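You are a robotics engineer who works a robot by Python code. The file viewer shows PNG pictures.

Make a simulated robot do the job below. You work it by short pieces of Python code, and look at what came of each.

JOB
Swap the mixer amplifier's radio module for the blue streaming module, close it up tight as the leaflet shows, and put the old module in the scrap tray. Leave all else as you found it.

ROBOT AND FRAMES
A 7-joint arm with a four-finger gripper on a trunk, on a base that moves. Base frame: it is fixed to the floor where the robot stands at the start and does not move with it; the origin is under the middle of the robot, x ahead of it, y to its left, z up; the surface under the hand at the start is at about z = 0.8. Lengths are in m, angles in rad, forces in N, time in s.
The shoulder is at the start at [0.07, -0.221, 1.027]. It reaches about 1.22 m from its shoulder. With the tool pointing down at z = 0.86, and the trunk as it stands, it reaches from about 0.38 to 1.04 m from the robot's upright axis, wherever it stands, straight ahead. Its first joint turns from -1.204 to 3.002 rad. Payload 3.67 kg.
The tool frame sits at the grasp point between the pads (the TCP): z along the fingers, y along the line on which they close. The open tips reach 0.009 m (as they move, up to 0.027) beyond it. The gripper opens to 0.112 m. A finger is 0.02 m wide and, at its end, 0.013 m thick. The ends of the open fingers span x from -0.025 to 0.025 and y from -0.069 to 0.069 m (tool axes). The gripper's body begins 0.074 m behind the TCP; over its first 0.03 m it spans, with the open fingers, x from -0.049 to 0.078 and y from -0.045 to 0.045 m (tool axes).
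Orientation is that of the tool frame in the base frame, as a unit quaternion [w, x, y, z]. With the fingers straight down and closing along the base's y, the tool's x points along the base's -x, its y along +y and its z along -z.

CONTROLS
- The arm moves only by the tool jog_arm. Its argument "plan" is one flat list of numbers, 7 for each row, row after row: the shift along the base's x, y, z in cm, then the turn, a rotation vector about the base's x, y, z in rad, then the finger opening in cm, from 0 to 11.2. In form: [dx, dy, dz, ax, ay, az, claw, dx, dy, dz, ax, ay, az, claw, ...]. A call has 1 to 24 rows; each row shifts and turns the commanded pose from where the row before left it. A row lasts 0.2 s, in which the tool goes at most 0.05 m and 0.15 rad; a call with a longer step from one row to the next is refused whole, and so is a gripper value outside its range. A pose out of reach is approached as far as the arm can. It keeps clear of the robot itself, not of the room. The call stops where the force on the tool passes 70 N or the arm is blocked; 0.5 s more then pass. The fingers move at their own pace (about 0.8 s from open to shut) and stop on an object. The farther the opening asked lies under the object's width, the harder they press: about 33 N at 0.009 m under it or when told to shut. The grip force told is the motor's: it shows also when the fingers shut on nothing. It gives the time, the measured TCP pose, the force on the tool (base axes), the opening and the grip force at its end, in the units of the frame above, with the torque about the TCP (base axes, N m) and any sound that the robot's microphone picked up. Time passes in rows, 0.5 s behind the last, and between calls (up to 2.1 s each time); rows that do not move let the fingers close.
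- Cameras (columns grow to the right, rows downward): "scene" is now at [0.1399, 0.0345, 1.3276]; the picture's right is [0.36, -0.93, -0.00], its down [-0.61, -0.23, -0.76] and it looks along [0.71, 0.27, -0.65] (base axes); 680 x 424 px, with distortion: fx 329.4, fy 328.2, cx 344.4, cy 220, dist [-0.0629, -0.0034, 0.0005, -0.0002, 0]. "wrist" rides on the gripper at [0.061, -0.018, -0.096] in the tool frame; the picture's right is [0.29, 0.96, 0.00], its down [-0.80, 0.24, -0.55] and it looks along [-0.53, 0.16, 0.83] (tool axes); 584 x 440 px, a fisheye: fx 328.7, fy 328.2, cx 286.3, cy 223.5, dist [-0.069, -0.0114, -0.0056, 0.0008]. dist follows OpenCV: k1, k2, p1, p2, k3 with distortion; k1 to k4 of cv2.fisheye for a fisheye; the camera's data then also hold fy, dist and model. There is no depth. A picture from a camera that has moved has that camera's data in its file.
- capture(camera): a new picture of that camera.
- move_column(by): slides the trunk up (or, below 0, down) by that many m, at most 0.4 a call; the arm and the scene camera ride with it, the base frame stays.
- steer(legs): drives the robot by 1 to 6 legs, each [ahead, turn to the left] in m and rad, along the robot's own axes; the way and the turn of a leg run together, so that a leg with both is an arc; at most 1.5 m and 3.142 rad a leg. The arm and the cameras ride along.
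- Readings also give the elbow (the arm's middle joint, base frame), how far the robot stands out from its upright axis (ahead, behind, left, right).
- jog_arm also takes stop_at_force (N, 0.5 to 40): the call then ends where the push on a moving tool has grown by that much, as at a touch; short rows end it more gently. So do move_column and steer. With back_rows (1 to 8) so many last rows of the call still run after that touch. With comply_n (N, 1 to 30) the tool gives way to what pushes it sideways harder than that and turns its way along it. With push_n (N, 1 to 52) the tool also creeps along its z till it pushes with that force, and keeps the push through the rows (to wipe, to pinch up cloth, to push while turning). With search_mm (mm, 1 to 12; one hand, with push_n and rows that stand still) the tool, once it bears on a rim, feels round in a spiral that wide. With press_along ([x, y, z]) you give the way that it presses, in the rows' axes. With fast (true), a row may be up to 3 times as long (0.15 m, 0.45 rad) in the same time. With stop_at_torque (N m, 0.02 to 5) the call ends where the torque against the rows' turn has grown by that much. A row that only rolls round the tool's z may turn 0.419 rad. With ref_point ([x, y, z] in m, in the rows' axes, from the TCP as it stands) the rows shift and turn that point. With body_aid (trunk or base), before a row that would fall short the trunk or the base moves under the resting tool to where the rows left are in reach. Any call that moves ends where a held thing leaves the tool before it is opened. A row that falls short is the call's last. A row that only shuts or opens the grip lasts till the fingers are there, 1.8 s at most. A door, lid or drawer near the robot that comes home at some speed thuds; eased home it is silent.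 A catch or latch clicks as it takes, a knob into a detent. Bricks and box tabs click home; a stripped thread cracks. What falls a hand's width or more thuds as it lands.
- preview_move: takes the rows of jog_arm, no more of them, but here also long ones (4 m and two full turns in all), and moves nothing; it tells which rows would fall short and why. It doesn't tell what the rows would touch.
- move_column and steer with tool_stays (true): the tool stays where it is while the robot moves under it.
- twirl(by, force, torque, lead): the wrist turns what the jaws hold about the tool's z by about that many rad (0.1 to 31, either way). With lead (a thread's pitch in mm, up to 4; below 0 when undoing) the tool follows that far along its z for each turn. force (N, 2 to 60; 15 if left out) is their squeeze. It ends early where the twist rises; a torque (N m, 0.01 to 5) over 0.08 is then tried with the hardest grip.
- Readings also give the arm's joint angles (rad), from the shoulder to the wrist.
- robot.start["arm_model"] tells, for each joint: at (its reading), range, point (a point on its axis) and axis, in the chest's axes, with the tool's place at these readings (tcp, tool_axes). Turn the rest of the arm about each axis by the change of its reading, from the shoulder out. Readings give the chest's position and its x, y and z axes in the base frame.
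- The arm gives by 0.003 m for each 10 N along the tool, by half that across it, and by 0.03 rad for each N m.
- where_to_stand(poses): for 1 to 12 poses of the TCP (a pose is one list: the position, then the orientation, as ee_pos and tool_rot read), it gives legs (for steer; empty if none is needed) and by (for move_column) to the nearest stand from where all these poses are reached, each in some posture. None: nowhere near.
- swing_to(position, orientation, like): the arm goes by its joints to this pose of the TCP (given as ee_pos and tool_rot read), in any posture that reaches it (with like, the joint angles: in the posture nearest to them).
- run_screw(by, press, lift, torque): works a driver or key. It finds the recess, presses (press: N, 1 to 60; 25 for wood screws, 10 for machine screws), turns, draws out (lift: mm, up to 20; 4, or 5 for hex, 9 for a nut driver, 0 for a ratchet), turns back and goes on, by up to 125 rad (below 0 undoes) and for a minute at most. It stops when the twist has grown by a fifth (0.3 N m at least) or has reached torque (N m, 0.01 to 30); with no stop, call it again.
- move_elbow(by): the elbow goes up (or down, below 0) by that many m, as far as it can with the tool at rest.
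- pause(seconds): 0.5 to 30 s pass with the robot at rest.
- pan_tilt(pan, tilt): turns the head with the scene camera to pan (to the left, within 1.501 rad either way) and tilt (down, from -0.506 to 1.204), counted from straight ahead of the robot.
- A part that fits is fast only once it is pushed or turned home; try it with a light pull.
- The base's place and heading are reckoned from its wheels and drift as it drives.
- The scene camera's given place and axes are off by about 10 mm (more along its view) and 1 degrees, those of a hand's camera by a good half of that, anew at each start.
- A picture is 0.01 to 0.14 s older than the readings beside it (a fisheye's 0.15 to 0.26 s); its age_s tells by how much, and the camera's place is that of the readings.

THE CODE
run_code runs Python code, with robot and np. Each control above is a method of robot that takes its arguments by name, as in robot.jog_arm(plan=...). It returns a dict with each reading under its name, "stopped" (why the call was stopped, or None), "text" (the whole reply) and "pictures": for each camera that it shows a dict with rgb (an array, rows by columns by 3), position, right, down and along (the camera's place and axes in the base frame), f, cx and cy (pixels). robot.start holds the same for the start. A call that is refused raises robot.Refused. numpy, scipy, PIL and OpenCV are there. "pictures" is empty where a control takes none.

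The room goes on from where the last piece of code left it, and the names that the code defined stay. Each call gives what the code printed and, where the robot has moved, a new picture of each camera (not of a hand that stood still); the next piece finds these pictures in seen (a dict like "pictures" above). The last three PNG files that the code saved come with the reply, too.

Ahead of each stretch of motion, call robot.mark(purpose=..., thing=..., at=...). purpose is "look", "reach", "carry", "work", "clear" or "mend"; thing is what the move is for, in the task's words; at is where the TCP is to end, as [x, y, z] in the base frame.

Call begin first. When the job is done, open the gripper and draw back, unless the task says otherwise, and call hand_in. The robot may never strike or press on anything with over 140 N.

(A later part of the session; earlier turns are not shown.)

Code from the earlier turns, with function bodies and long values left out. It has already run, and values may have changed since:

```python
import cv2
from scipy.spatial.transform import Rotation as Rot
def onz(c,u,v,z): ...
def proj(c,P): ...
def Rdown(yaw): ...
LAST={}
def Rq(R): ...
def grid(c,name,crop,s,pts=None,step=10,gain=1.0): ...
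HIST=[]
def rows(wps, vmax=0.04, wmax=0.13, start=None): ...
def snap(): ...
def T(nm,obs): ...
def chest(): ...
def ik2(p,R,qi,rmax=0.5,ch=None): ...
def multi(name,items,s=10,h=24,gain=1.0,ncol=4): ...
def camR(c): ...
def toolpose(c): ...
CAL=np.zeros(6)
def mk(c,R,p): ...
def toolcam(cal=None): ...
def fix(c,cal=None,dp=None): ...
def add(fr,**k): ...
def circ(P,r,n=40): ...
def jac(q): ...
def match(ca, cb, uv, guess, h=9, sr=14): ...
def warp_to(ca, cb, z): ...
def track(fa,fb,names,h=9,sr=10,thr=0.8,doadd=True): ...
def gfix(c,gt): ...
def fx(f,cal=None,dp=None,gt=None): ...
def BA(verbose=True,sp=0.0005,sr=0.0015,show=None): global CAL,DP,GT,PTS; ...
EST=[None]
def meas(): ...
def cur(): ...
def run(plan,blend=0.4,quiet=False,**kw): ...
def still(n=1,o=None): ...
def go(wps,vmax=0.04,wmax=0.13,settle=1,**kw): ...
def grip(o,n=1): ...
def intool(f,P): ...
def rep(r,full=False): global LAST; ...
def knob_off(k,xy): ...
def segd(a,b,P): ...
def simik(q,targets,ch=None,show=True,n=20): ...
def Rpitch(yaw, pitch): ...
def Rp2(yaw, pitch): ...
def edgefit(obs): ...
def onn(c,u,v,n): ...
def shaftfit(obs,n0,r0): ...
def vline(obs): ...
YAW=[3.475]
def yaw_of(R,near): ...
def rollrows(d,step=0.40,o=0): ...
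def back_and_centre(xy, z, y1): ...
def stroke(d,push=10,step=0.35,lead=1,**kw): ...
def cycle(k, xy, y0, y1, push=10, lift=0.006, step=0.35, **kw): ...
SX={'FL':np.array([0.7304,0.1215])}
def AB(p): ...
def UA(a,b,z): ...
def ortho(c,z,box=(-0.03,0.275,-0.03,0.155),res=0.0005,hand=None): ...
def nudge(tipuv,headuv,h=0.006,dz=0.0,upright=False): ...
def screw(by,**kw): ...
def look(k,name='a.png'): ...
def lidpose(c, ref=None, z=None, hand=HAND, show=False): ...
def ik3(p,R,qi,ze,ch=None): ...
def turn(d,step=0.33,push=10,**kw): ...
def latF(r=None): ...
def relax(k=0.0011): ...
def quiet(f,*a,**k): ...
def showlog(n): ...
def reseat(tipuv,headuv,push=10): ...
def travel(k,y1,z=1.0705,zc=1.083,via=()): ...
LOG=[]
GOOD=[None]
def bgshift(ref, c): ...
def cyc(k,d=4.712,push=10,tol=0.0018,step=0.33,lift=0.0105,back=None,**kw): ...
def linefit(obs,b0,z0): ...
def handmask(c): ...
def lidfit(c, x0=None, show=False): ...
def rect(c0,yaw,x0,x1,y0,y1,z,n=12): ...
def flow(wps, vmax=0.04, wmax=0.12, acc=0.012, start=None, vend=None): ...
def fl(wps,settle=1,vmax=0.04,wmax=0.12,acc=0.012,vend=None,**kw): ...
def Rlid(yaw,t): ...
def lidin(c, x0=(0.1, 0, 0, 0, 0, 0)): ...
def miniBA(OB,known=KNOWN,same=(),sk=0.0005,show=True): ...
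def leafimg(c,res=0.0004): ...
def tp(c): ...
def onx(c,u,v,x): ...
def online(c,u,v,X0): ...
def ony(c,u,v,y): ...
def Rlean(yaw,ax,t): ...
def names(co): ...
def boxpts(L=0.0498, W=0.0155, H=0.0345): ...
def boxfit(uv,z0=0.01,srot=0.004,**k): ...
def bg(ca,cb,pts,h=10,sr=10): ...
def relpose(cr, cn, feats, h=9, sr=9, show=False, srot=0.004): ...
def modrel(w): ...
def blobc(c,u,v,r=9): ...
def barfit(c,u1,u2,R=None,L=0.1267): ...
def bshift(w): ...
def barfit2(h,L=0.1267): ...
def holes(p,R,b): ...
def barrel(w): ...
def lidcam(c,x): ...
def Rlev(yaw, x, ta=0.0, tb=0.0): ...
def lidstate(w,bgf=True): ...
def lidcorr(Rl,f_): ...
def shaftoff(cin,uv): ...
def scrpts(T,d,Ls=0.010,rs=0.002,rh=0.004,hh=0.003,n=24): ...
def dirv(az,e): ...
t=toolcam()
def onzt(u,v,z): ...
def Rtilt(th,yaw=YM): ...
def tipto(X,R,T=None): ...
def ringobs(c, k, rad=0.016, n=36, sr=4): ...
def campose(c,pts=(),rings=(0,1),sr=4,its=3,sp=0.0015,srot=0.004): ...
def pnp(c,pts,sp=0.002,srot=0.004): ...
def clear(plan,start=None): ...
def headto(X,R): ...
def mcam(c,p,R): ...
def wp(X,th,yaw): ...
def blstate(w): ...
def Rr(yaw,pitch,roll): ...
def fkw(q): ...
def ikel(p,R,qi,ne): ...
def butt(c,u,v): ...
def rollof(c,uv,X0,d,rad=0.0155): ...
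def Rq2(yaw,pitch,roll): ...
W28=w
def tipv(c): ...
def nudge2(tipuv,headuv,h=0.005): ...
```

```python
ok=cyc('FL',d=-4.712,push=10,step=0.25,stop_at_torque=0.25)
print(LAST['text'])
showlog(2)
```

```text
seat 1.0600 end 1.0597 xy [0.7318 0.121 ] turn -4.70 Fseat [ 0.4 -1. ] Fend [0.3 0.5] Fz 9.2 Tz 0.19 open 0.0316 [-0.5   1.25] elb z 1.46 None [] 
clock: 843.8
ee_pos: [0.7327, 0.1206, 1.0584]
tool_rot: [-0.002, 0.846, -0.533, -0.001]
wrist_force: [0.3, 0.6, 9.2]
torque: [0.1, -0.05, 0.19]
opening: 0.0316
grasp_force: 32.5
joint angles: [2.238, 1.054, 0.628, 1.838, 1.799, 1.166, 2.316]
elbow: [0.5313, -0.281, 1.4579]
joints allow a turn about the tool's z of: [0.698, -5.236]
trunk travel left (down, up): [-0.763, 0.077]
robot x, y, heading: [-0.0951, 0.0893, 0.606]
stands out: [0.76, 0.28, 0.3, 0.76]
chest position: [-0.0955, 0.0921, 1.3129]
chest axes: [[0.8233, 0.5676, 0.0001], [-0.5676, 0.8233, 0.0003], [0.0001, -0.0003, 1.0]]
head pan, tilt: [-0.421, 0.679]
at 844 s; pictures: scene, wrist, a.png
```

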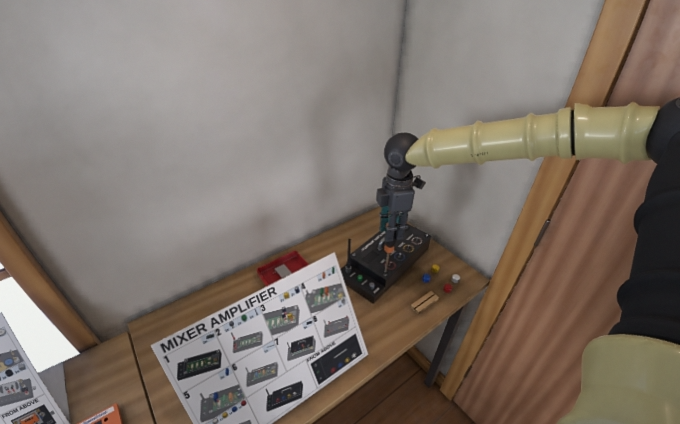

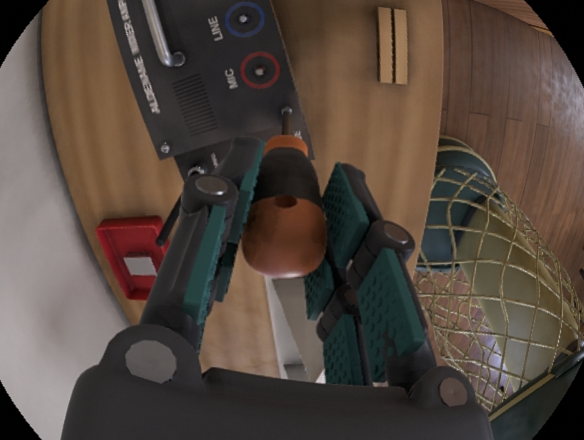

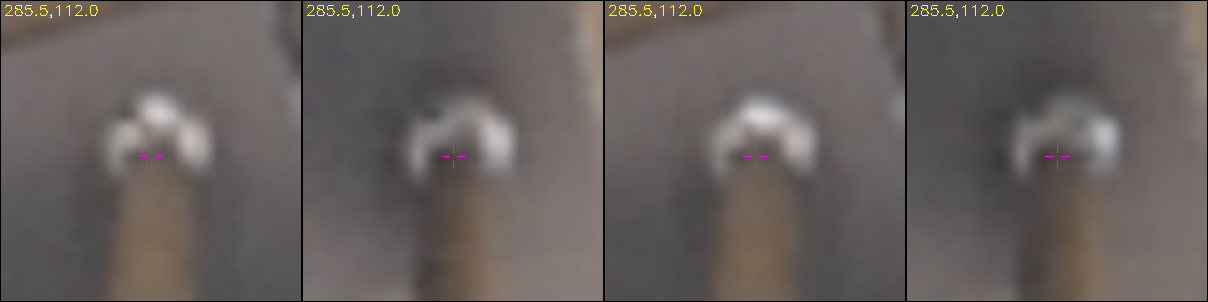

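```python
y0=YAW[0]
r=run(rollrows(-0.6,0.05),push_n=12,stop_at_torque=0.22)
p,R=cur(); YAW[0]=yaw_of(R,y0); print('turned',YAW[0]-y0)
c2,_=quiet(snap); print(tipv(c2)); print(LAST['text'])
multi('a.png',[(LOG[-1][4],285.5,112),(c2,285.5,112),(LOG[-1][4],285.5,200),(c2,285.5,200)],s=10,h=30,gain=1.6,ncol=4)
```

```text
STOP stopped in row 11: the torque grew by the amount asked; the commanded pose is now the measured one | p [0.7327 0.1202 1.0584] B [0.4631 0.5804] yaw 1.520 z [ 0.003  0.003 -1.   ] F [-0.4, 0.2, 0.9] T [-0.03, 0.05, 0.04] open 0.0316 grip 32.3 elbB [0.58 0.15 1.47] q [2.27 1.03 0.58 1.84 1.82 1.14 2.81]
   meas [0.7321 0.1202 1.0588] pred [0.7318 0.121  1.0597]
turned -0.4971018399487477
(array([-0.5, -1. ]), array([-0.25,  1.25]), 0.98, 0.96)
clock: 848.1
ee_pos: [0.7327, 0.1202, 1.0584]
tool_rot: [0.002, -0.689, 0.725, 0.0]
wrist_force: [-0.4, 0.2, 0.9]
torque: [-0.03, 0.05, 0.04]
opening: 0.0316
grasp_force: 32.3
joint angles: [2.267, 1.035, 0.585, 1.84, 1.82, 1.143, 2.806]
elbow: [0.5302, -0.2758, 1.4694]
joints allow a turn about the tool's z of: [0.175, -5.76]
trunk travel left (down, up): [-0.761, 0.079]
robot x, y, heading: [-0.0951, 0.0893, 0.606]
stands out: [0.76, 0.28, 0.3, 0.756]
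chest position: [-0.0947, 0.0923, 1.312]
chest axes: [[0.8233, 0.5676, -0.0002], [-0.5676, 0.8233, 0.0009], [0.0007, -0.0006, 1.0]]
head pan, tilt: [-0.421, 0.679]
stopped in row 11: the torque grew by the amount asked; the commanded pose is now the measured one
at 848 s; pictures: scene, wrist, a.png
```

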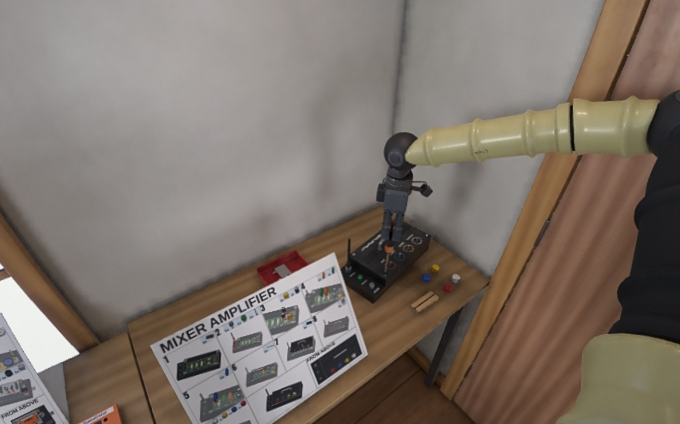

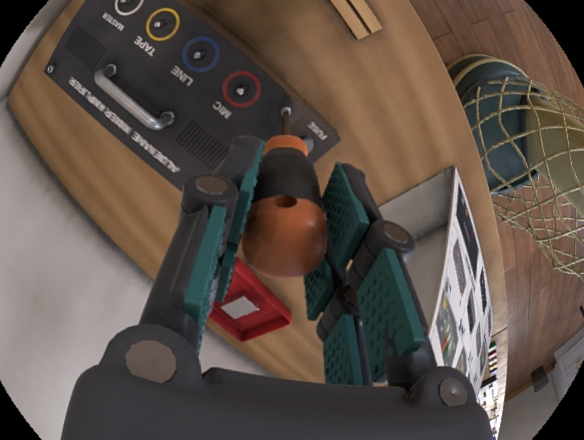

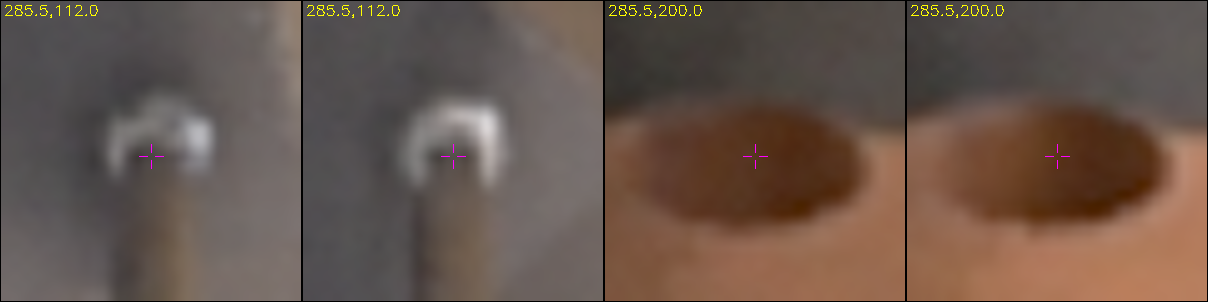

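```python
y0=YAW[0]
r=run(still(2,0)+rollrows(-0.17,0.06),push_n=12,stop_at_torque=0.55)
p,R=cur(); YAW[0]=yaw_of(R,y0); print('turned',YAW[0]-y0)
c2,_=quiet(snap); print(tipv(c2)); print(LAST['text'])
```

```text
| p [0.7319 0.1197 1.0586] B [0.4628 0.5795] yaw 1.371 z [ 0.01  0.   -1.  ] F [0.2, -0.3, 11.3] T [0.01, 0.08, 0.52] open 0.0316 grip 33.0 elbB [0.58 0.15 1.47] q [2.27 1.03 0.57 1.84 1.82 1.13 2.96]
   meas [0.7315 0.1205 1.0587] pred [0.7321 0.1202 1.0588]
turned -0.1495920491971967
(array([-0.5, -1. ]), array([-0.25,  1.5 ]), 0.98, 0.95)
clock: 849.8
ee_pos: [0.7319, 0.1197, 1.0586]
tool_rot: [0.004, -0.633, 0.774, -0.003]
wrist_force: [0.2, -0.3, 11.3]
torque: [0.01, 0.08, 0.52]
opening: 0.0316
grasp_force: 33.0
joint angles: [2.274, 1.026, 0.569, 1.841, 1.822, 1.133, 2.957]
elbow: [0.5311, -0.2727, 1.4736]
joints allow a turn about the tool's z of: [0.0, -5.934]
trunk travel left (down, up): [-0.761, 0.079]
robot x, y, heading: [-0.0951, 0.0893, 0.606]
stands out: [0.76, 0.28, 0.3, 0.753]
chest position: [-0.0948, 0.0914, 1.3128]
chest axes: [[0.8233, 0.5677, 0.0005], [-0.5677, 0.8233, 0.0002], [-0.0003, -0.0005, 1.0]]
head pan, tilt: [-0.421, 0.679]
at 850 s; pictures: scene, wrist
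```

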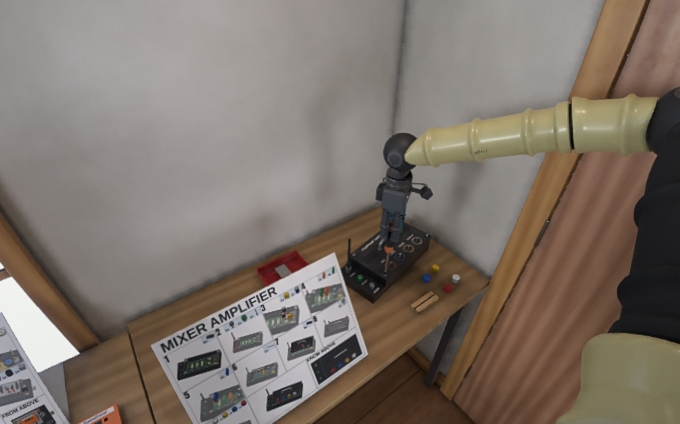

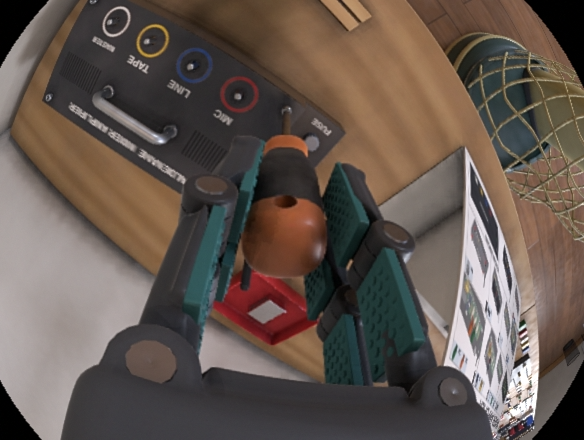

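```python
SX['BL']=(0.7958,0.2275)
robot.mark(purpose="reach",thing="back left lid screw",at=[0.7958,0.2275,1.0715])
r=run([[0,0,0.25,0,0,0.035,0]]); 
r=travel('BL',0.44,z=1.073,zc=1.083)
r=robot.move_elbow(by=-(LAST['elbow'][2]-1.29)); rep(r); EST[0]=None
c=look('BL')
```

```text
| p [0.7324 0.1195 1.0586] B [0.4633 0.5797] yaw 1.389 z [ 0.006  0.002 -1.   ] F [-0.3, -0.4, 6.0] T [-0.01, 0.08, 0.04] open 0.0316 grip 32.7 elbB [0.58 0.15 1.47] q [2.27 1.03 0.57 1.84 1.82 1.13 2.94]
   meas [0.7324 0.1198 1.0593] pred [0.7315 0.1205 1.0612]
 | p [0.7967 0.2271 1.081 ] B [0.4389 0.7026] yaw 0.425 z [-0.005 -0.005 -1.   ] F [-0.5, 0.1, -2.0] T [0.01, -0.01, 0.03] open 0.0316 grip 33.0 elbB [0.55 0.25 1.43] q [ 1.99  0.89  0.94  1.57  1.84  1.28 -2.41]
   meas [0.7968 0.2265 1.0811] pred [0.7957 0.2271 1.086 ]
 | p [0.7948 0.2284 1.0737] B [0.4366 0.7023] yaw 0.446 z [ 0.003  0.005 -1.   ] F [-0.5, 0.2, -0.5] T [0.01, -0.01, -0.02] open 0.0316 grip 31.9 elbB [0.55 0.25 1.43] q [ 1.98  0.9   0.94  1.58  1.83  1.26 -2.42]
    ['mean force: [-0.59, 0.24, -1.06]']
   meas [0.7943 0.2277 1.0743] pred [0.7957 0.2271 1.073 ]
 | p [0.7944 0.2287 1.0736] B [0.4361 0.7023] yaw 0.444 z [ 0.005  0.005 -1.   ] F [0.6, -0.5, -0.1] T [-0.02, -0.03, 0.02] open 0.0316 grip 32.5 elbB [0.57 0.24 1.33] q [ 1.65  0.98  1.44  1.58  1.61  1.49 -2.38]
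snap 201
(array([-0.5, -3. ]), array([-2., -2.]), 0.99, 0.94)
at 858 s; pictures: scene, wrist, a.png
```

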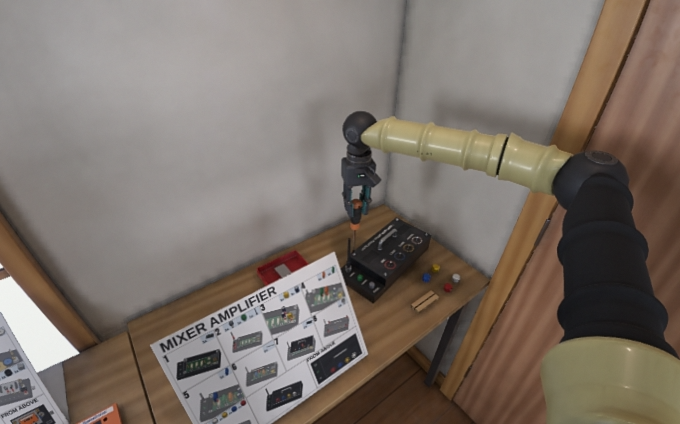

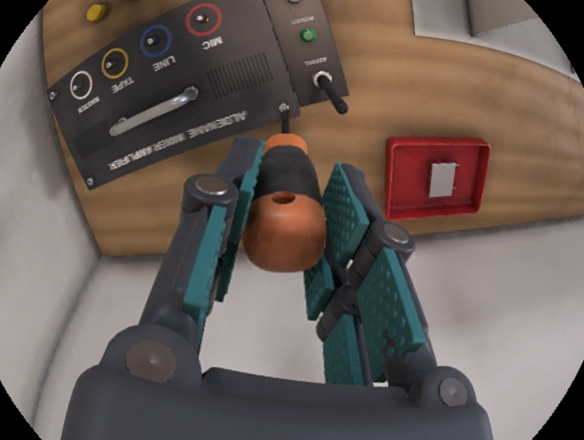

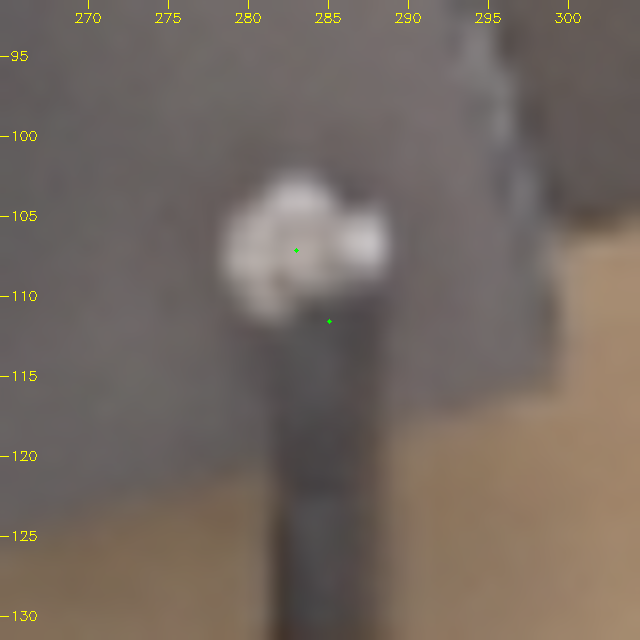

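```python
cB=c
multi('a.png',[(W28,285,125),(cB,285,125),(W28,285,165),(cB,285,165),(W28,285,205),(cB,285,205),(W28,285,262),(cB,285,262)],s=6,h=25,gain=1.6,ncol=4)
for uv,h in [((285,140),6),((284,150),8),((285,175),10),((285,200),14),((285,270),10)]:
    print(uv,np.array(match(W28,cB,uv,uv,h=h,sr=8)[0])-uv, np.array(match(W28,c2,uv,uv,h=h,sr=8)[0])-uv)
def prof(c,u0,u1,v0,v1): 
    return c['rgb'][v0:v1,u0:u1].astype(float).mean(1)
for cc in (W28,c2,cB):
    P=prof(cc,280,291,128,156); print(np.round(P[:,0]-P[:,2]).astype(int))
for cc in (W28,c2,cB):
    P=prof(cc,278,291,262,284); print(np.round(P[:,0]-P[:,2]).astype(int))
```

```text
(285, 140) [-2.75 -2.75] [ 4.   -1.25]
(284, 150) [-0.5 -3. ] [-0.5 -1. ]
(285, 175) [-1.25 -2.25] [-0.25 -0.5 ]
(285, 200) [-2. -2.] [-0.25  1.5 ]
(285, 270) [ 8.  -1.5] [ 4.  -7.5]
[ 22  23  25  28  32  34  35  43  63  84  98 103 105 105 106 105 105 103  95  76  47  20   6   2   2   2   2   1]
[20 21 22 22 23 29 44 67 85 93 95 95 95 95 95 95 95 90 73 46 23 11  8  9  9  9  8  7]
[ 17  17  17  21  36  64  95 113 120 122 122 122 122 122 119 110  90  59  28  10   4   3   3   3   3   2   1   0]
[71 69 68 67 66 65 64 63 62 61 60 59 57 54 49 43 39 37 37 37 37 36]
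[59 58 57 57 57 56 56 54 53 52 51 50 48 46 44 43 43 45 49 53 57 61]
[62 60 59 58 56 54 53 51 46 39 28 18 11  9  9  9  9  9  9  9 10 10]
at 858 s; pictures: a.png
```

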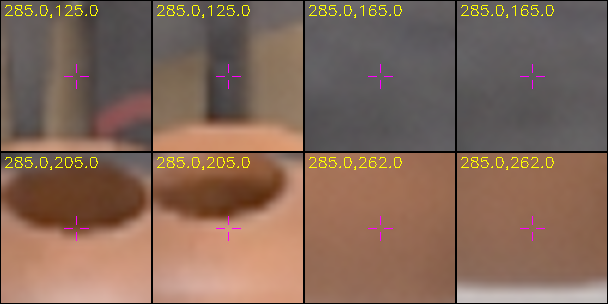

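```python
cB2,_=quiet(snap)
multi('a.png',[(W28,285,118),(cB,285,118),(cB2,285,118),(c2,285,118)],s=7,h=22*2,gain=1.8,ncol=4)
import PIL.Image as PI
ims=[cv2.resize(np.clip(cc['rgb'][96:142,273:298].astype(float)*1.8,0,255).astype(np.uint8),None,fx=12,fy=12,interpolation=cv2.INTER_CUBIC) for cc in (W28,cB,cB2,c2)]
PI.fromarray(np.hstack(ims)).save('a.png')
ims=[cv2.resize(np.clip(cc['rgb'][125:290,230:340].astype(float)*1.3,0,255).astype(np.uint8),None,fx=4,fy=4,interpolation=cv2.INTER_CUBIC) for cc in (W28,cB,c2)]
PI.fromarray(np.hstack(ims)).save('b.png')
```

```text
at 858 s; pictures: a.png, b.png
```

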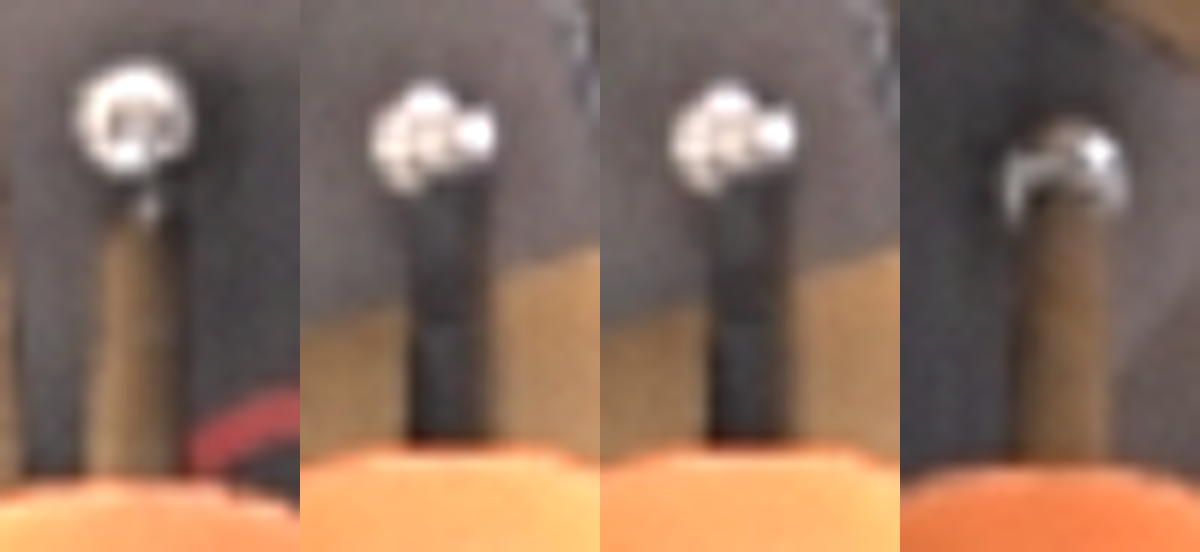

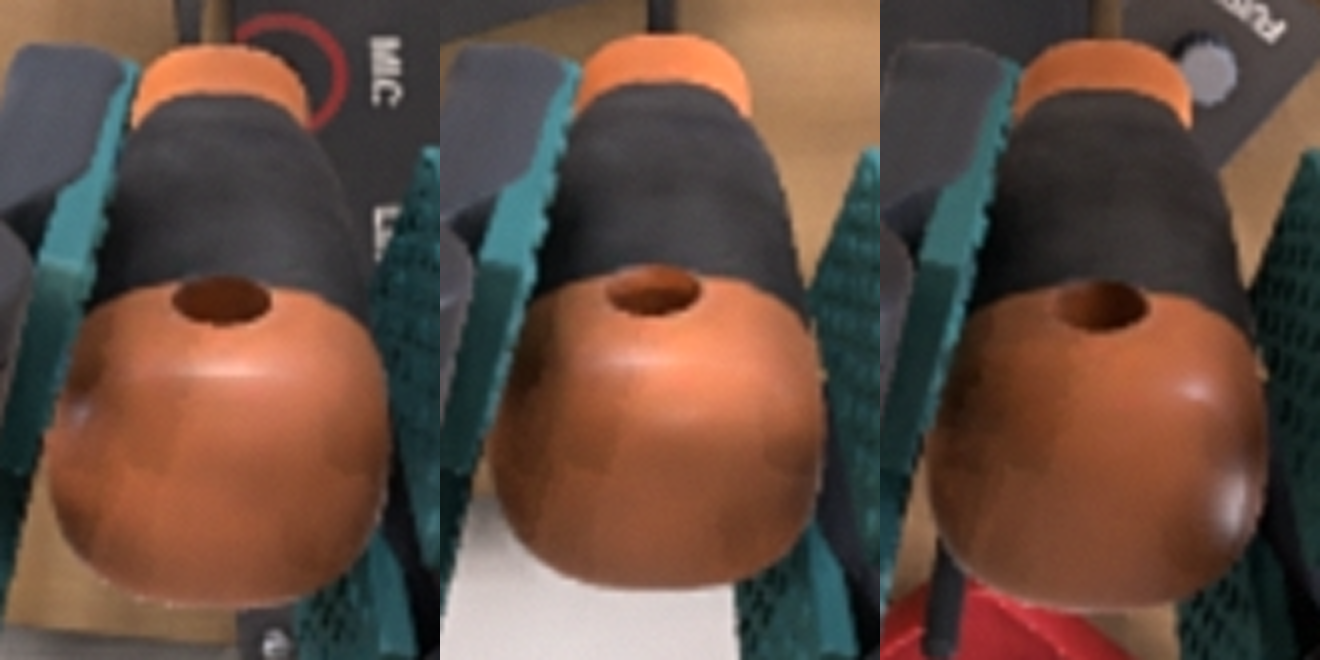

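```python
print(onzt(285.5,108.3,0.190), onzt(284.7,111.6,0.188))
for l in LOG[-6:]:
    for cc,uv in ((l[3],(285.5,112)),(l[4],(286,111))):
        f_=fix(cc); print(np.round(onz(f_,*uv,0.868),4), np.round(cc['p'],4), np.round(cc['R'][:,2],3), tipv(cc)[:2])
print(onz(fix(cB),283.2,107.0,0.869),onz(fix(cB2),283.2,107.0,0.869), cB['p'],cB['R'][:,2], cur())
```

```text
[ 0.0023 -0.0001  0.19  ] [-0.0004 -0.0001  0.188 ]
[0.7351 0.1203 0.868 ] [0.7317 0.1212 1.0647] [ 0.002 -0.001 -1.   ] (array([0., 0.]), array([0., 0.]))
[0.729  0.1221 0.868 ] [0.7311 0.1219 1.0642] [ 0.002 -0.004 -1.   ] (array([-0.5,  0. ]), array([0.5, 0. ]))
[0.7329 0.1215 0.868 ] [0.731  0.1208 1.0632] [-0.004 -0.004 -1.   ] (array([-0.25, -0.5 ]), array([0.  , 0.25]))
[0.732  0.1225 0.868 ] [0.7303 0.1224 1.062 ] [ 0.01  -0.004 -1.   ] (array([ 0.5 , -0.75]), array([0., 1.]))
[0.7318 0.1211 0.868 ] [0.7305 0.1216 1.0609] [ 0.004 -0.008 -1.   ] (array([ 0.  , -0.75]), array([0., 1.]))
[0.7311 0.1203 0.868 ] [0.7312 0.122  1.0607] [ 0.008  0.    -1.   ] (array([ 0., -1.]), array([-0.25,  1.25]))
[0.7337 0.1216 0.868 ] [0.7297 0.1212 1.0612] [ 0.004 -0.004 -1.   ] (array([ 0., -1.]), array([-0.25,  1.  ]))
[0.7325 0.1212 0.868 ] [0.7317 0.1199 1.0604] [ 0.004  0.007 -1.   ] (array([-1.5, -1. ]), array([-0.5 ,  1.25]))
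[0.7316 0.1204 0.868 ] [0.731  0.1226 1.06  ] [ 0.004 -0.001 -1.   ] (array([-1., -1.]), array([-0.5 ,  1.25]))
[0.7314 0.1209 0.868 ] [0.73   0.1206 1.0595] [ 0.007  0.003 -1.   ] (array([-2., -1.]), array([-0.25,  1.25]))
[0.7321 0.1223 0.868 ] [0.7307 0.1202 1.0591] [ 0.007 -0.005 -1.   ] (array([-1.25, -1.  ]), array([-0.5 ,  1.25]))
[0.7298 0.1224 0.868 ] [0.7327 0.1206 1.0584] [ 0.     0.004 -1.   ] (array([-1.75, -1.  ]), array([-0.5 ,  1.25]))
[0.7956 0.2275 0.869 ] [0.7956 0.2275 0.869 ] [0.7944 0.2287 1.0736] [ 0.005   0.0052 -1.    ] (array([0.7939, 0.228 , 1.0742]), array([[-0.9032, -0.4292,  0.0046],
       [-0.4292,  0.9032,  0.0056],
       [-0.0065,  0.003 , -1.    ]]))
at 858 s; pictures: none, as the robot has not moved
```

```python
TIPN=[np.array([0.0022,-0.0001,0.190])]
def RTILT():
    a=TIPN[0]-np.array([0,0,0.005]); a=a/np.linalg.norm(a); ax=np.cross(a,[0,0,1.]); return Rot.from_rotvec(ax).as_matrix()
def over(headuv,z,zh=0.869,yaw=None):
    p,R=cur(); b=onzt(*headuv,p[2]-zh); hw=p+R@b
    Rn=Rdown(YAW[0] if yaw is None else yaw)@RTILT(); pn=hw-Rn@TIPN[0]; pn[2]=z
    print('head',hw,'tcp',pn); return pn,Rn
pn,Rn=over((283.2,107.0),1.0715)
r=go([(pn,Rn,0)],vmax=0.004,settle=2)
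c,_=snap(); print(tipv(c))
grid(c,'a.png',(265,92,305,132),16,proj(toolcam(),[TIPN[0],TIPN[0]+RTILT().T@np.array([0,0,0.008])]).tolist(),step=5,gain=1.6)
```

```text
head [0.796 0.228 0.869] tcp [0.796  0.228  1.0715]
 | p [0.7962 0.2263 1.0707] B [0.439  0.7017] yaw 0.444 z [ 0.01   0.008 -1.   ] F [0.5, 0.1, -0.9] T [0.03, -0.02, 0.02] open 0.0316 grip 32.4 elbB [0.57 0.24 1.33] q [ 1.64  0.98  1.43  1.58  1.6   1.48 -2.38]
    ['mean force: [0.39, 0.14, -0.83]']
   meas [0.7575 0.751  0.7172] pred [0.796  0.228  1.0715]
snap 203
(array([-0.5 , -2.75]), array([-2.25, -2.  ]), 0.99, 0.94)
at 858 s; pictures: scene, wrist, a.png
```

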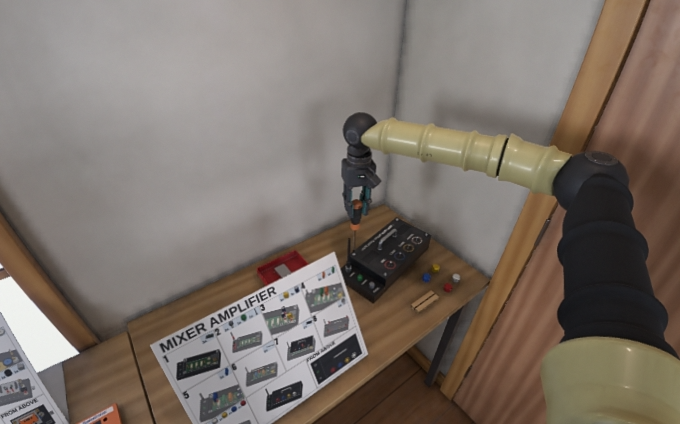

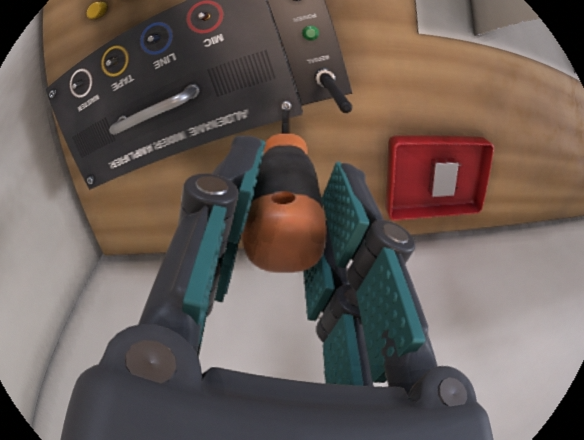

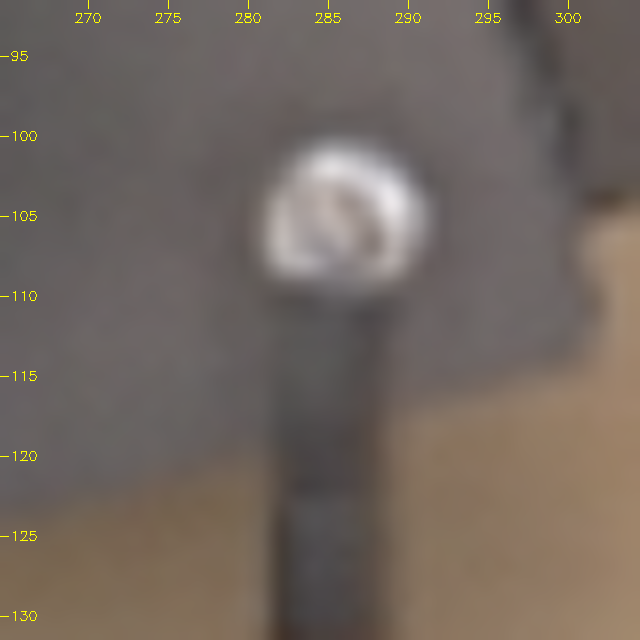

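```python
pn=t['position']-CAL[3:]; Rn=Rot.from_rotvec(CAL[:3]).as_matrix().T@camR(t)
print(pn,Rn.T,CAL)
D=[(np.r_[toolpose(h_[0])[0]-h_[0]['p'],Rot.from_matrix(toolpose(h_[0])[1]@h_[0]['R'].T).as_rotvec()]) for h_ in HIST[-60:] if 'p' in h_[0]]
print(np.round(np.mean(D,0),4),np.round(np.std(D,0),4))
print(toolpose(cB),onz(fix(cB),283.2,107.0,0.869))
EST[0]=None; print(cur())
c,_=snap()
print(onzt(285.9,105.2,cur()[0][2]-0.872), proj(toolcam(),[TIPN[0],TIPN[0]+RTILT().T@np.array([0,0,0.006]),TIPN[0]+RTILT().T@np.array([0,0,0.012])]))
```

```text
[ 0.0602 -0.018  -0.0957] [[ 0.2894  0.9572  0.0002]
 [-0.7965  0.241  -0.5545]
 [-0.5309  0.1603  0.8322]] [-0.0034 -0.0032  0.0013  0.0094 -0.0023 -0.0041]
[-0.      0.0001  0.0003 -0.      0.0004 -0.0005] [0.001  0.001  0.0009 0.0014 0.0015 0.0017]
(array([0.7935, 0.2273, 1.0748]), array([[-0.9033, -0.429 ,  0.0042],
       [-0.429 ,  0.9033,  0.0059],
       [-0.0064,  0.0035, -1.    ]])) [0.7956 0.2275 0.869 ]
(array([0.7965, 0.2271, 1.0709]), array([[-0.9035, -0.4284,  0.01  ],
       [-0.4283,  0.9036,  0.0082],
       [-0.0126,  0.0031, -0.9999]]))
snap 204
[ 0.0033 -0.0001  0.1989] [[285.4977 108.4573]
 [285.5181 106.9004]
 [285.5377 105.4032]]
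at 858 s; pictures: none, as the robot has not moved
```

```python
def over(headuv,z,zh=0.869,yaw=None):
    p_,R_=cur(); b_=onzt(*headuv,p_[2]-zh); hw=p_+R_@b_
    R2=Rdown(YAW[0] if yaw is None else yaw)@RTILT(); p2=hw-R2@TIPN[0]; p2[2]=z
    print('head',hw,'tcp',p2); return p2,R2
robot.mark(purpose="work",thing="back left lid screw",at=[0.796,0.2275,1.061])
dl=cur()[1]@np.array([0.0005,0.0002,0])
r=run([[dl[0]*100,dl[1]*100,0,0,0,0,0]]+still(4,0),push_n=8)
c1,_=quiet(snap); print(latF(),tipv(c1))
multi('a.png',[(c,285.5,110),(c1,285.5,110)],s=14,h=30,gain=1.6,ncol=4)
```

```text
| p [0.7939 0.2267 1.0688] B [0.4371 0.7005] yaw 0.443 z [ 0.014  0.009 -1.   ] F [0.0, -0.5, 5.7] T [-0.02, -0.05, 0.0] open 0.0316 grip 32.8 elbB [0.57 0.24 1.33] q [ 1.64  0.98  1.43  1.58  1.6   1.47 -2.38]
    ['mean force: [-0.26, -0.29, 6.08]']
   meas [0.794  0.227  1.0683] pred [0.7959 0.2271 1.0709]
[ 0.2688 -0.1075  0.    ] (array([-0.25, -3.  ]), array([-2.25, -2.  ]), 0.99, 0.94)
at 860 s; pictures: scene, wrist, a.png
```

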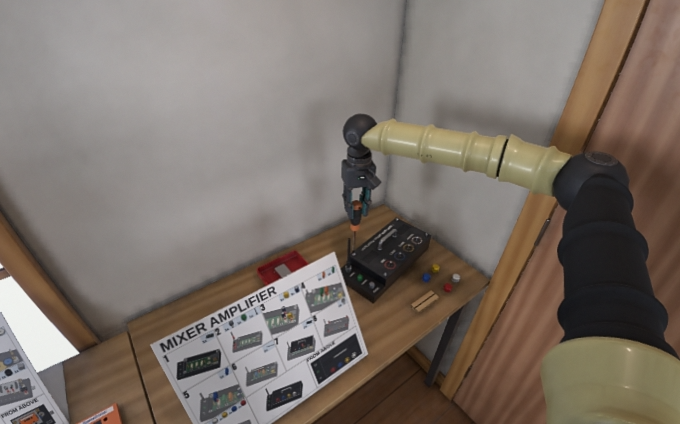

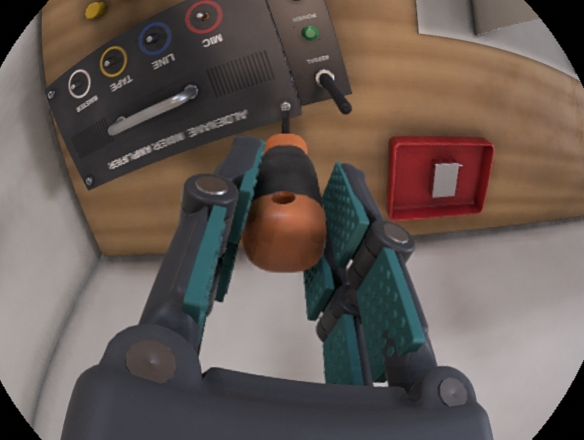

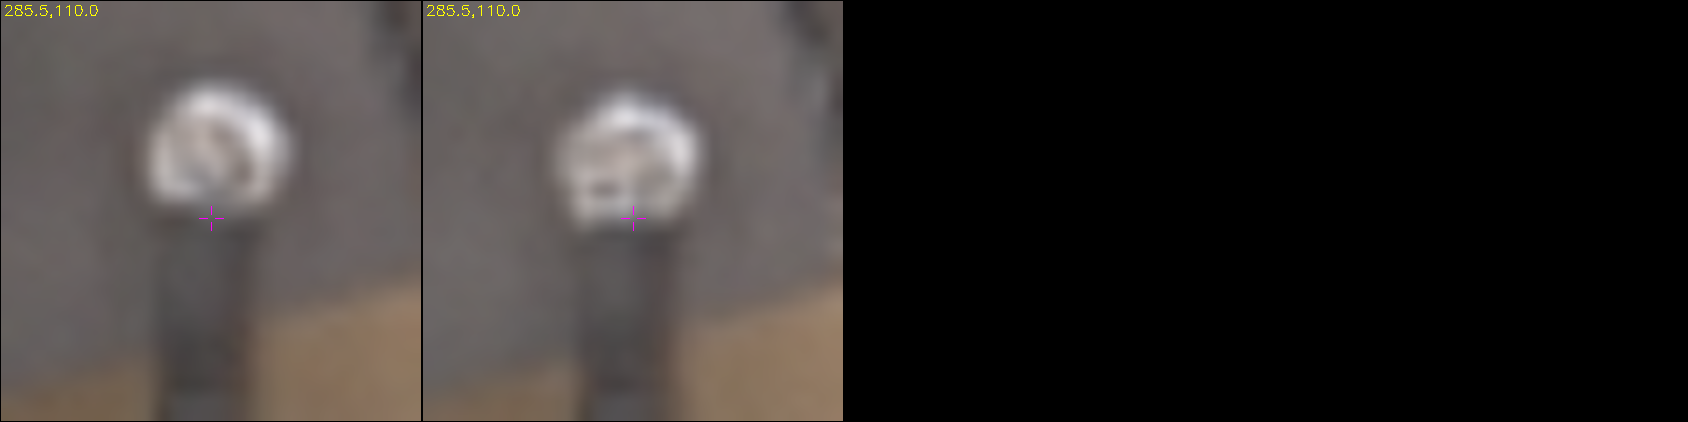

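```python
c1=reseat((285.5,108.0),(285.3,106.3),8); print(latF(),tipv(c1))
multi('a.png',[(c,285.5,110),(c1,285.5,110)],s=14,h=30,gain=1.6,ncol=2)
```

```text
nudge [-0.0008 -0.0013 -0.    ]
 | p [0.7953 0.2261 1.0668] B [0.4385 0.701 ] yaw 0.444 z [ 0.008  0.008 -1.   ] F [0.4, -0.5, 7.4] T [0.02, 0.12, 0.0] open 0.0316 grip 33.2 elbB [0.57 0.24 1.33] q [ 1.64  0.98  1.42  1.58  1.6   1.48 -2.39]
    ['mean force: [-0.22, -0.34, 4.07]']
   meas [0.795  0.2257 1.0669] pred [0.7936 0.226  1.0723]
[-0.6452  0.1075  0.    ] (array([ 0.  , -3.25]), array([-2.5 , -1.75]), 0.98, 0.95)
at 861 s; pictures: scene, wrist, a.png
```

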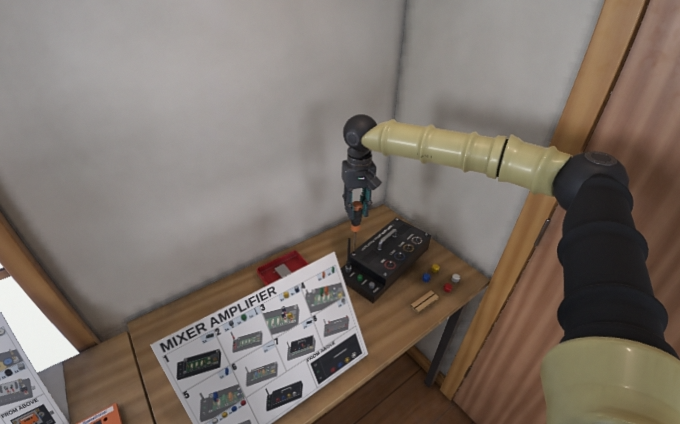

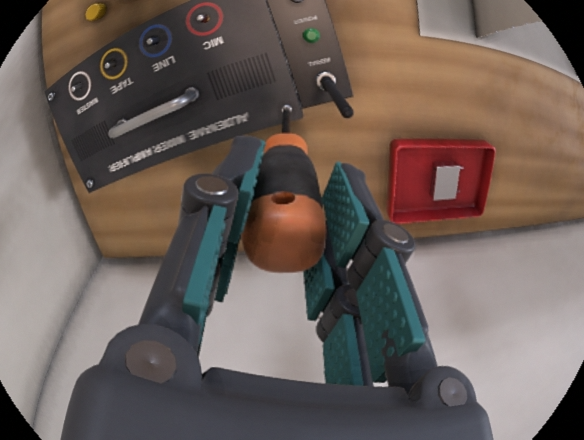

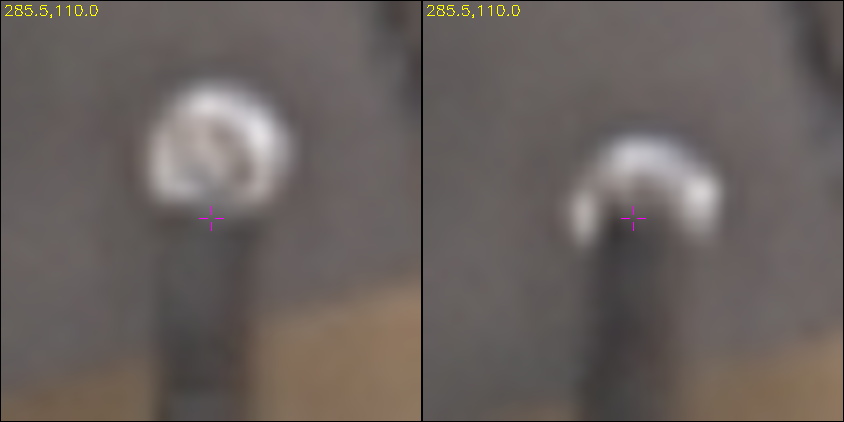

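```python
TURN={}
GOOD[0]=c1; y0=YAW[0]
r=quiet(run,relax(0.0008)+rollrows(-4.712,0.33),push_n=9,stop_at_torque=0.22)
p,R=cur(); YAW[0]=yaw_of(R,y0-4.712 if not r['stopped'] else y0-2.3)
c2,_=quiet(snap); LOG.append(('BL',p.copy(),YAW[0]-y0,c1,c2))
print(YAW,p,latF(),tipv(c2),r['stopped'],r['torque'])
if not r['stopped']:
    for i in range(2):
        ok=cyc('BL',d=-4.712,push=9,stop_at_torque=0.22)
        if not ok: break
showlog(3)
```

```text
[np.float64(-4.26946600715589)] [0.7952 0.2256 1.0653] [1.3441 0.6989 0.    ] (array([ 0.5, -3.5]), array([-2.75, -1.5 ]), 0.99, 0.94) None [0.13, -0.25, 0.01]
seat 1.0658 end 1.0645 xy [0.7957 0.2267] turn -4.71 Fseat [ 0.3 -0.9] Fend [1.2 0.4] Fz 8.7 Tz -0.01 open 0.0316 [-2.5  -1.75] elb z 1.40 None [] 
seat 1.0636 end 1.0635 xy [0.7969 0.227 ] turn -4.71 Fseat [0.2 0.2] Fend [0.2 0.8] Fz 9.0 Tz -0.01 open 0.0316 [-2.75 -1.75] elb z 1.43 None []
at 882 s; pictures: scene, wrist, a.png
```

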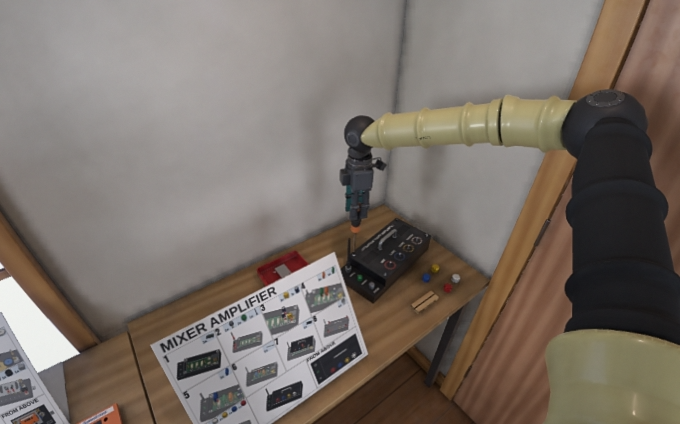

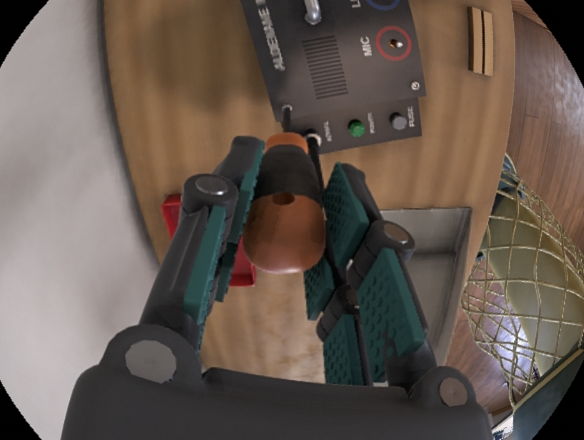

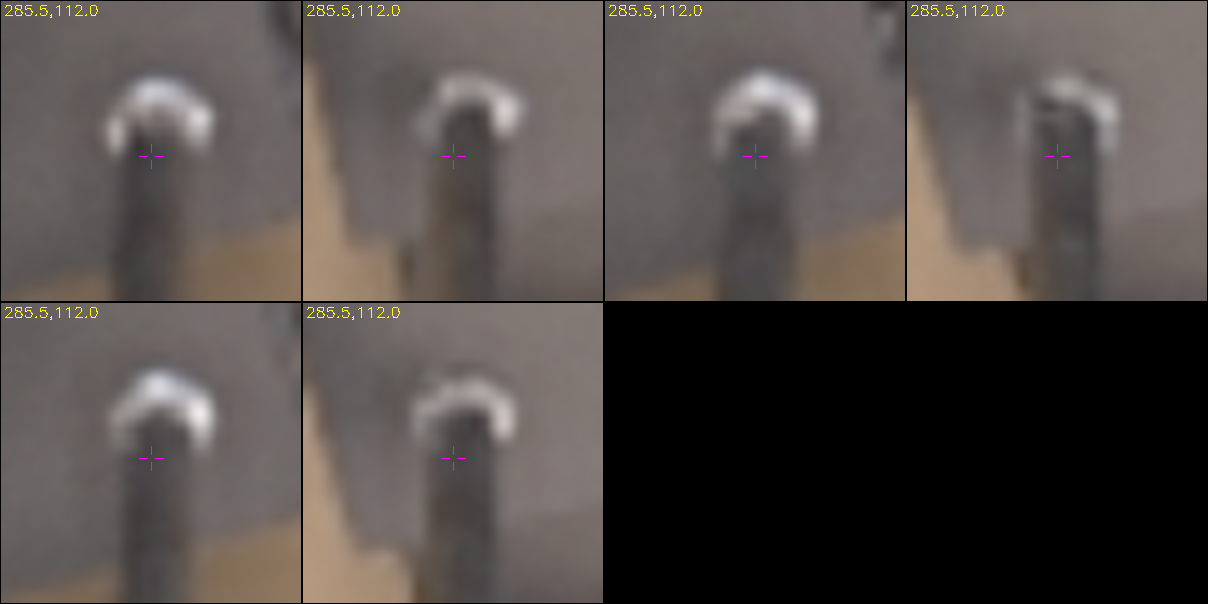

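```python
for i in range(3):
    ok=cyc('BL',d=-4.712,push=10,step=0.3,stop_at_torque=0.25)
    if not ok or LAST['torque'][2]>0.1: break
print(YAW); showlog(3)
```

```text
seat 1.0629 end 1.0629 xy [0.7946 0.2276] turn -4.72 Fseat [0.2 0. ] Fend [0.1 0.7] Fz 8.8 Tz 0.02 open 0.0316 [-2.75 -1.5 ] elb z 1.46 None [] 
seat 1.0628 end 1.0622 xy [0.7959 0.228 ] turn -4.71 Fseat [ 0.2 -0.4] Fend [0.5 0.6] Fz 10.2 Tz 0.01 open 0.0316 [-2.5 -1.5] elb z 1.48 None [] 
seat 1.0625 end 1.0620 xy [0.7976 0.2271] turn -3.50 Fseat [-0.2 -0.3] Fend [-0.3 -0.5] Fz 1.3 Tz -0.03 open 0.0316 [-2.75 -1.75] elb z 1.46 stopped in row 13: the torque grew by the amount asked; the  [] 
[np.float64(-3.049856247392863)]
at 906 s; pictures: scene, wrist, a.png
```

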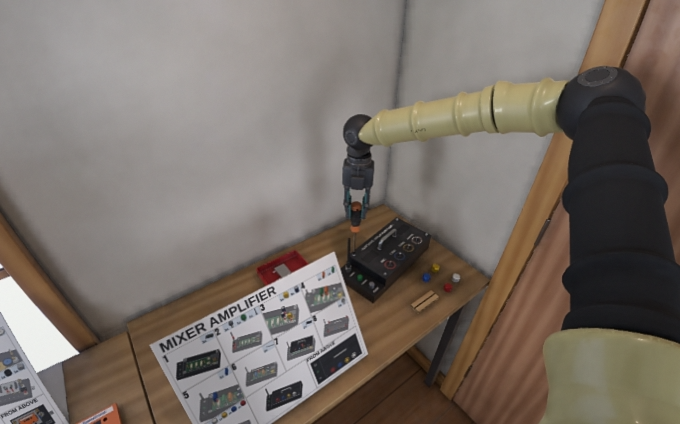

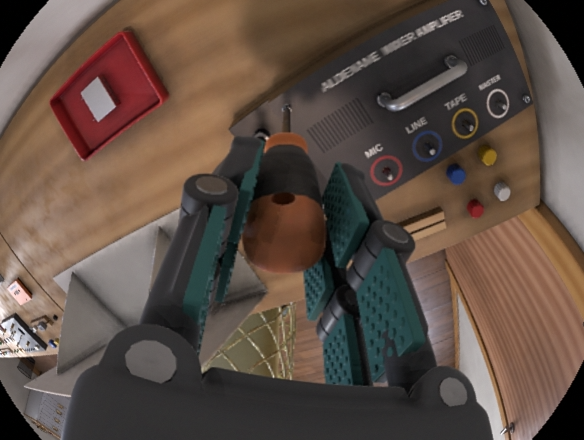

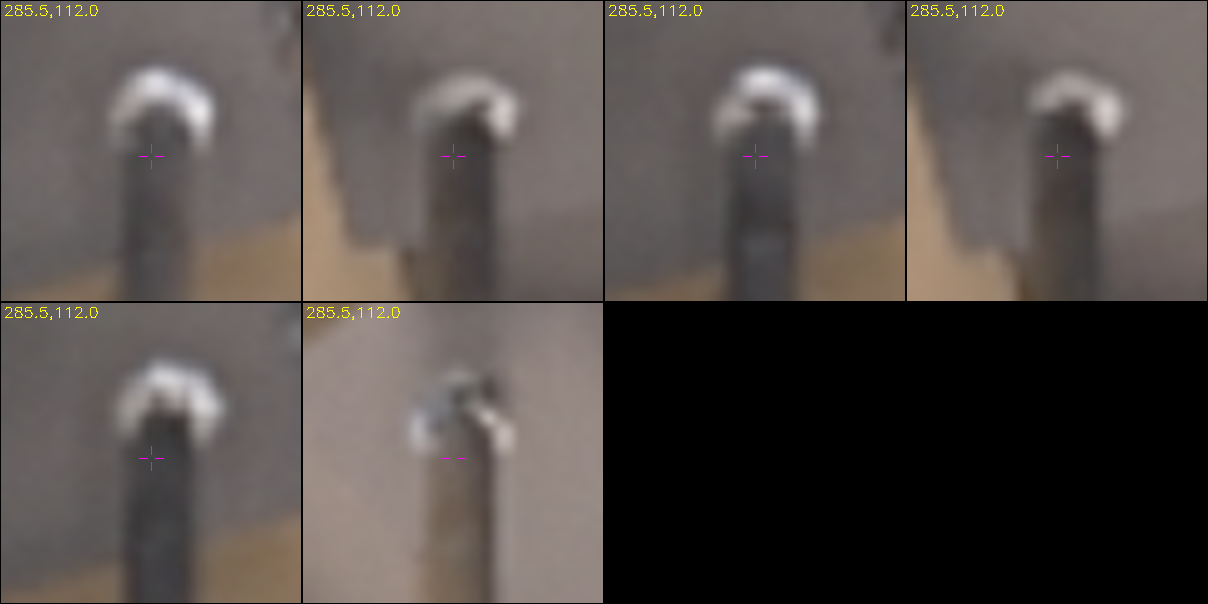

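```python
def nip(T=0.48,mx=0.9):
    y0=YAW[0]
    r=run(still(2,0)+rollrows(-mx,0.06),push_n=12,stop_at_torque=T)
    p,R=cur(); YAW[0]=yaw_of(R,y0); print('turned',YAW[0]-y0,YAW)
    c2,_=quiet(snap); print(tipv(c2)); return c2
c2=nip()
multi('a.png',[(LOG[-1][4],285.5,112),(c2,285.5,112),(LOG[-1][4],285.5,200),(c2,285.5,200)],s=10,h=30,gain=1.6,ncol=4)
```

```text
STOP stopped in row 10: the torque grew by the amount asked; the commanded pose is now the measured one | p [0.7968 0.2283 1.0632] B [0.4381 0.7036] yaw 2.808 z [-0.015  0.005 -1.   ] F [0.9, -0.5, 0.1] T [-0.03, -0.01, 0.07] open 0.0316 grip 32.6 elbB [0.53 0.27 1.48] q [2.1  0.8  0.69 1.56 2.   1.13 1.43]
   meas [0.7966 0.2288 1.0625] pred [0.7976 0.2271 1.062 ]
turned -0.4279445102593886 [np.float64(-3.477800757652252)]
(array([ 0.75, -3.75]), array([-3. , -1.5]), 0.99, 0.96)
at 911 s; pictures: scene, wrist, a.png
```

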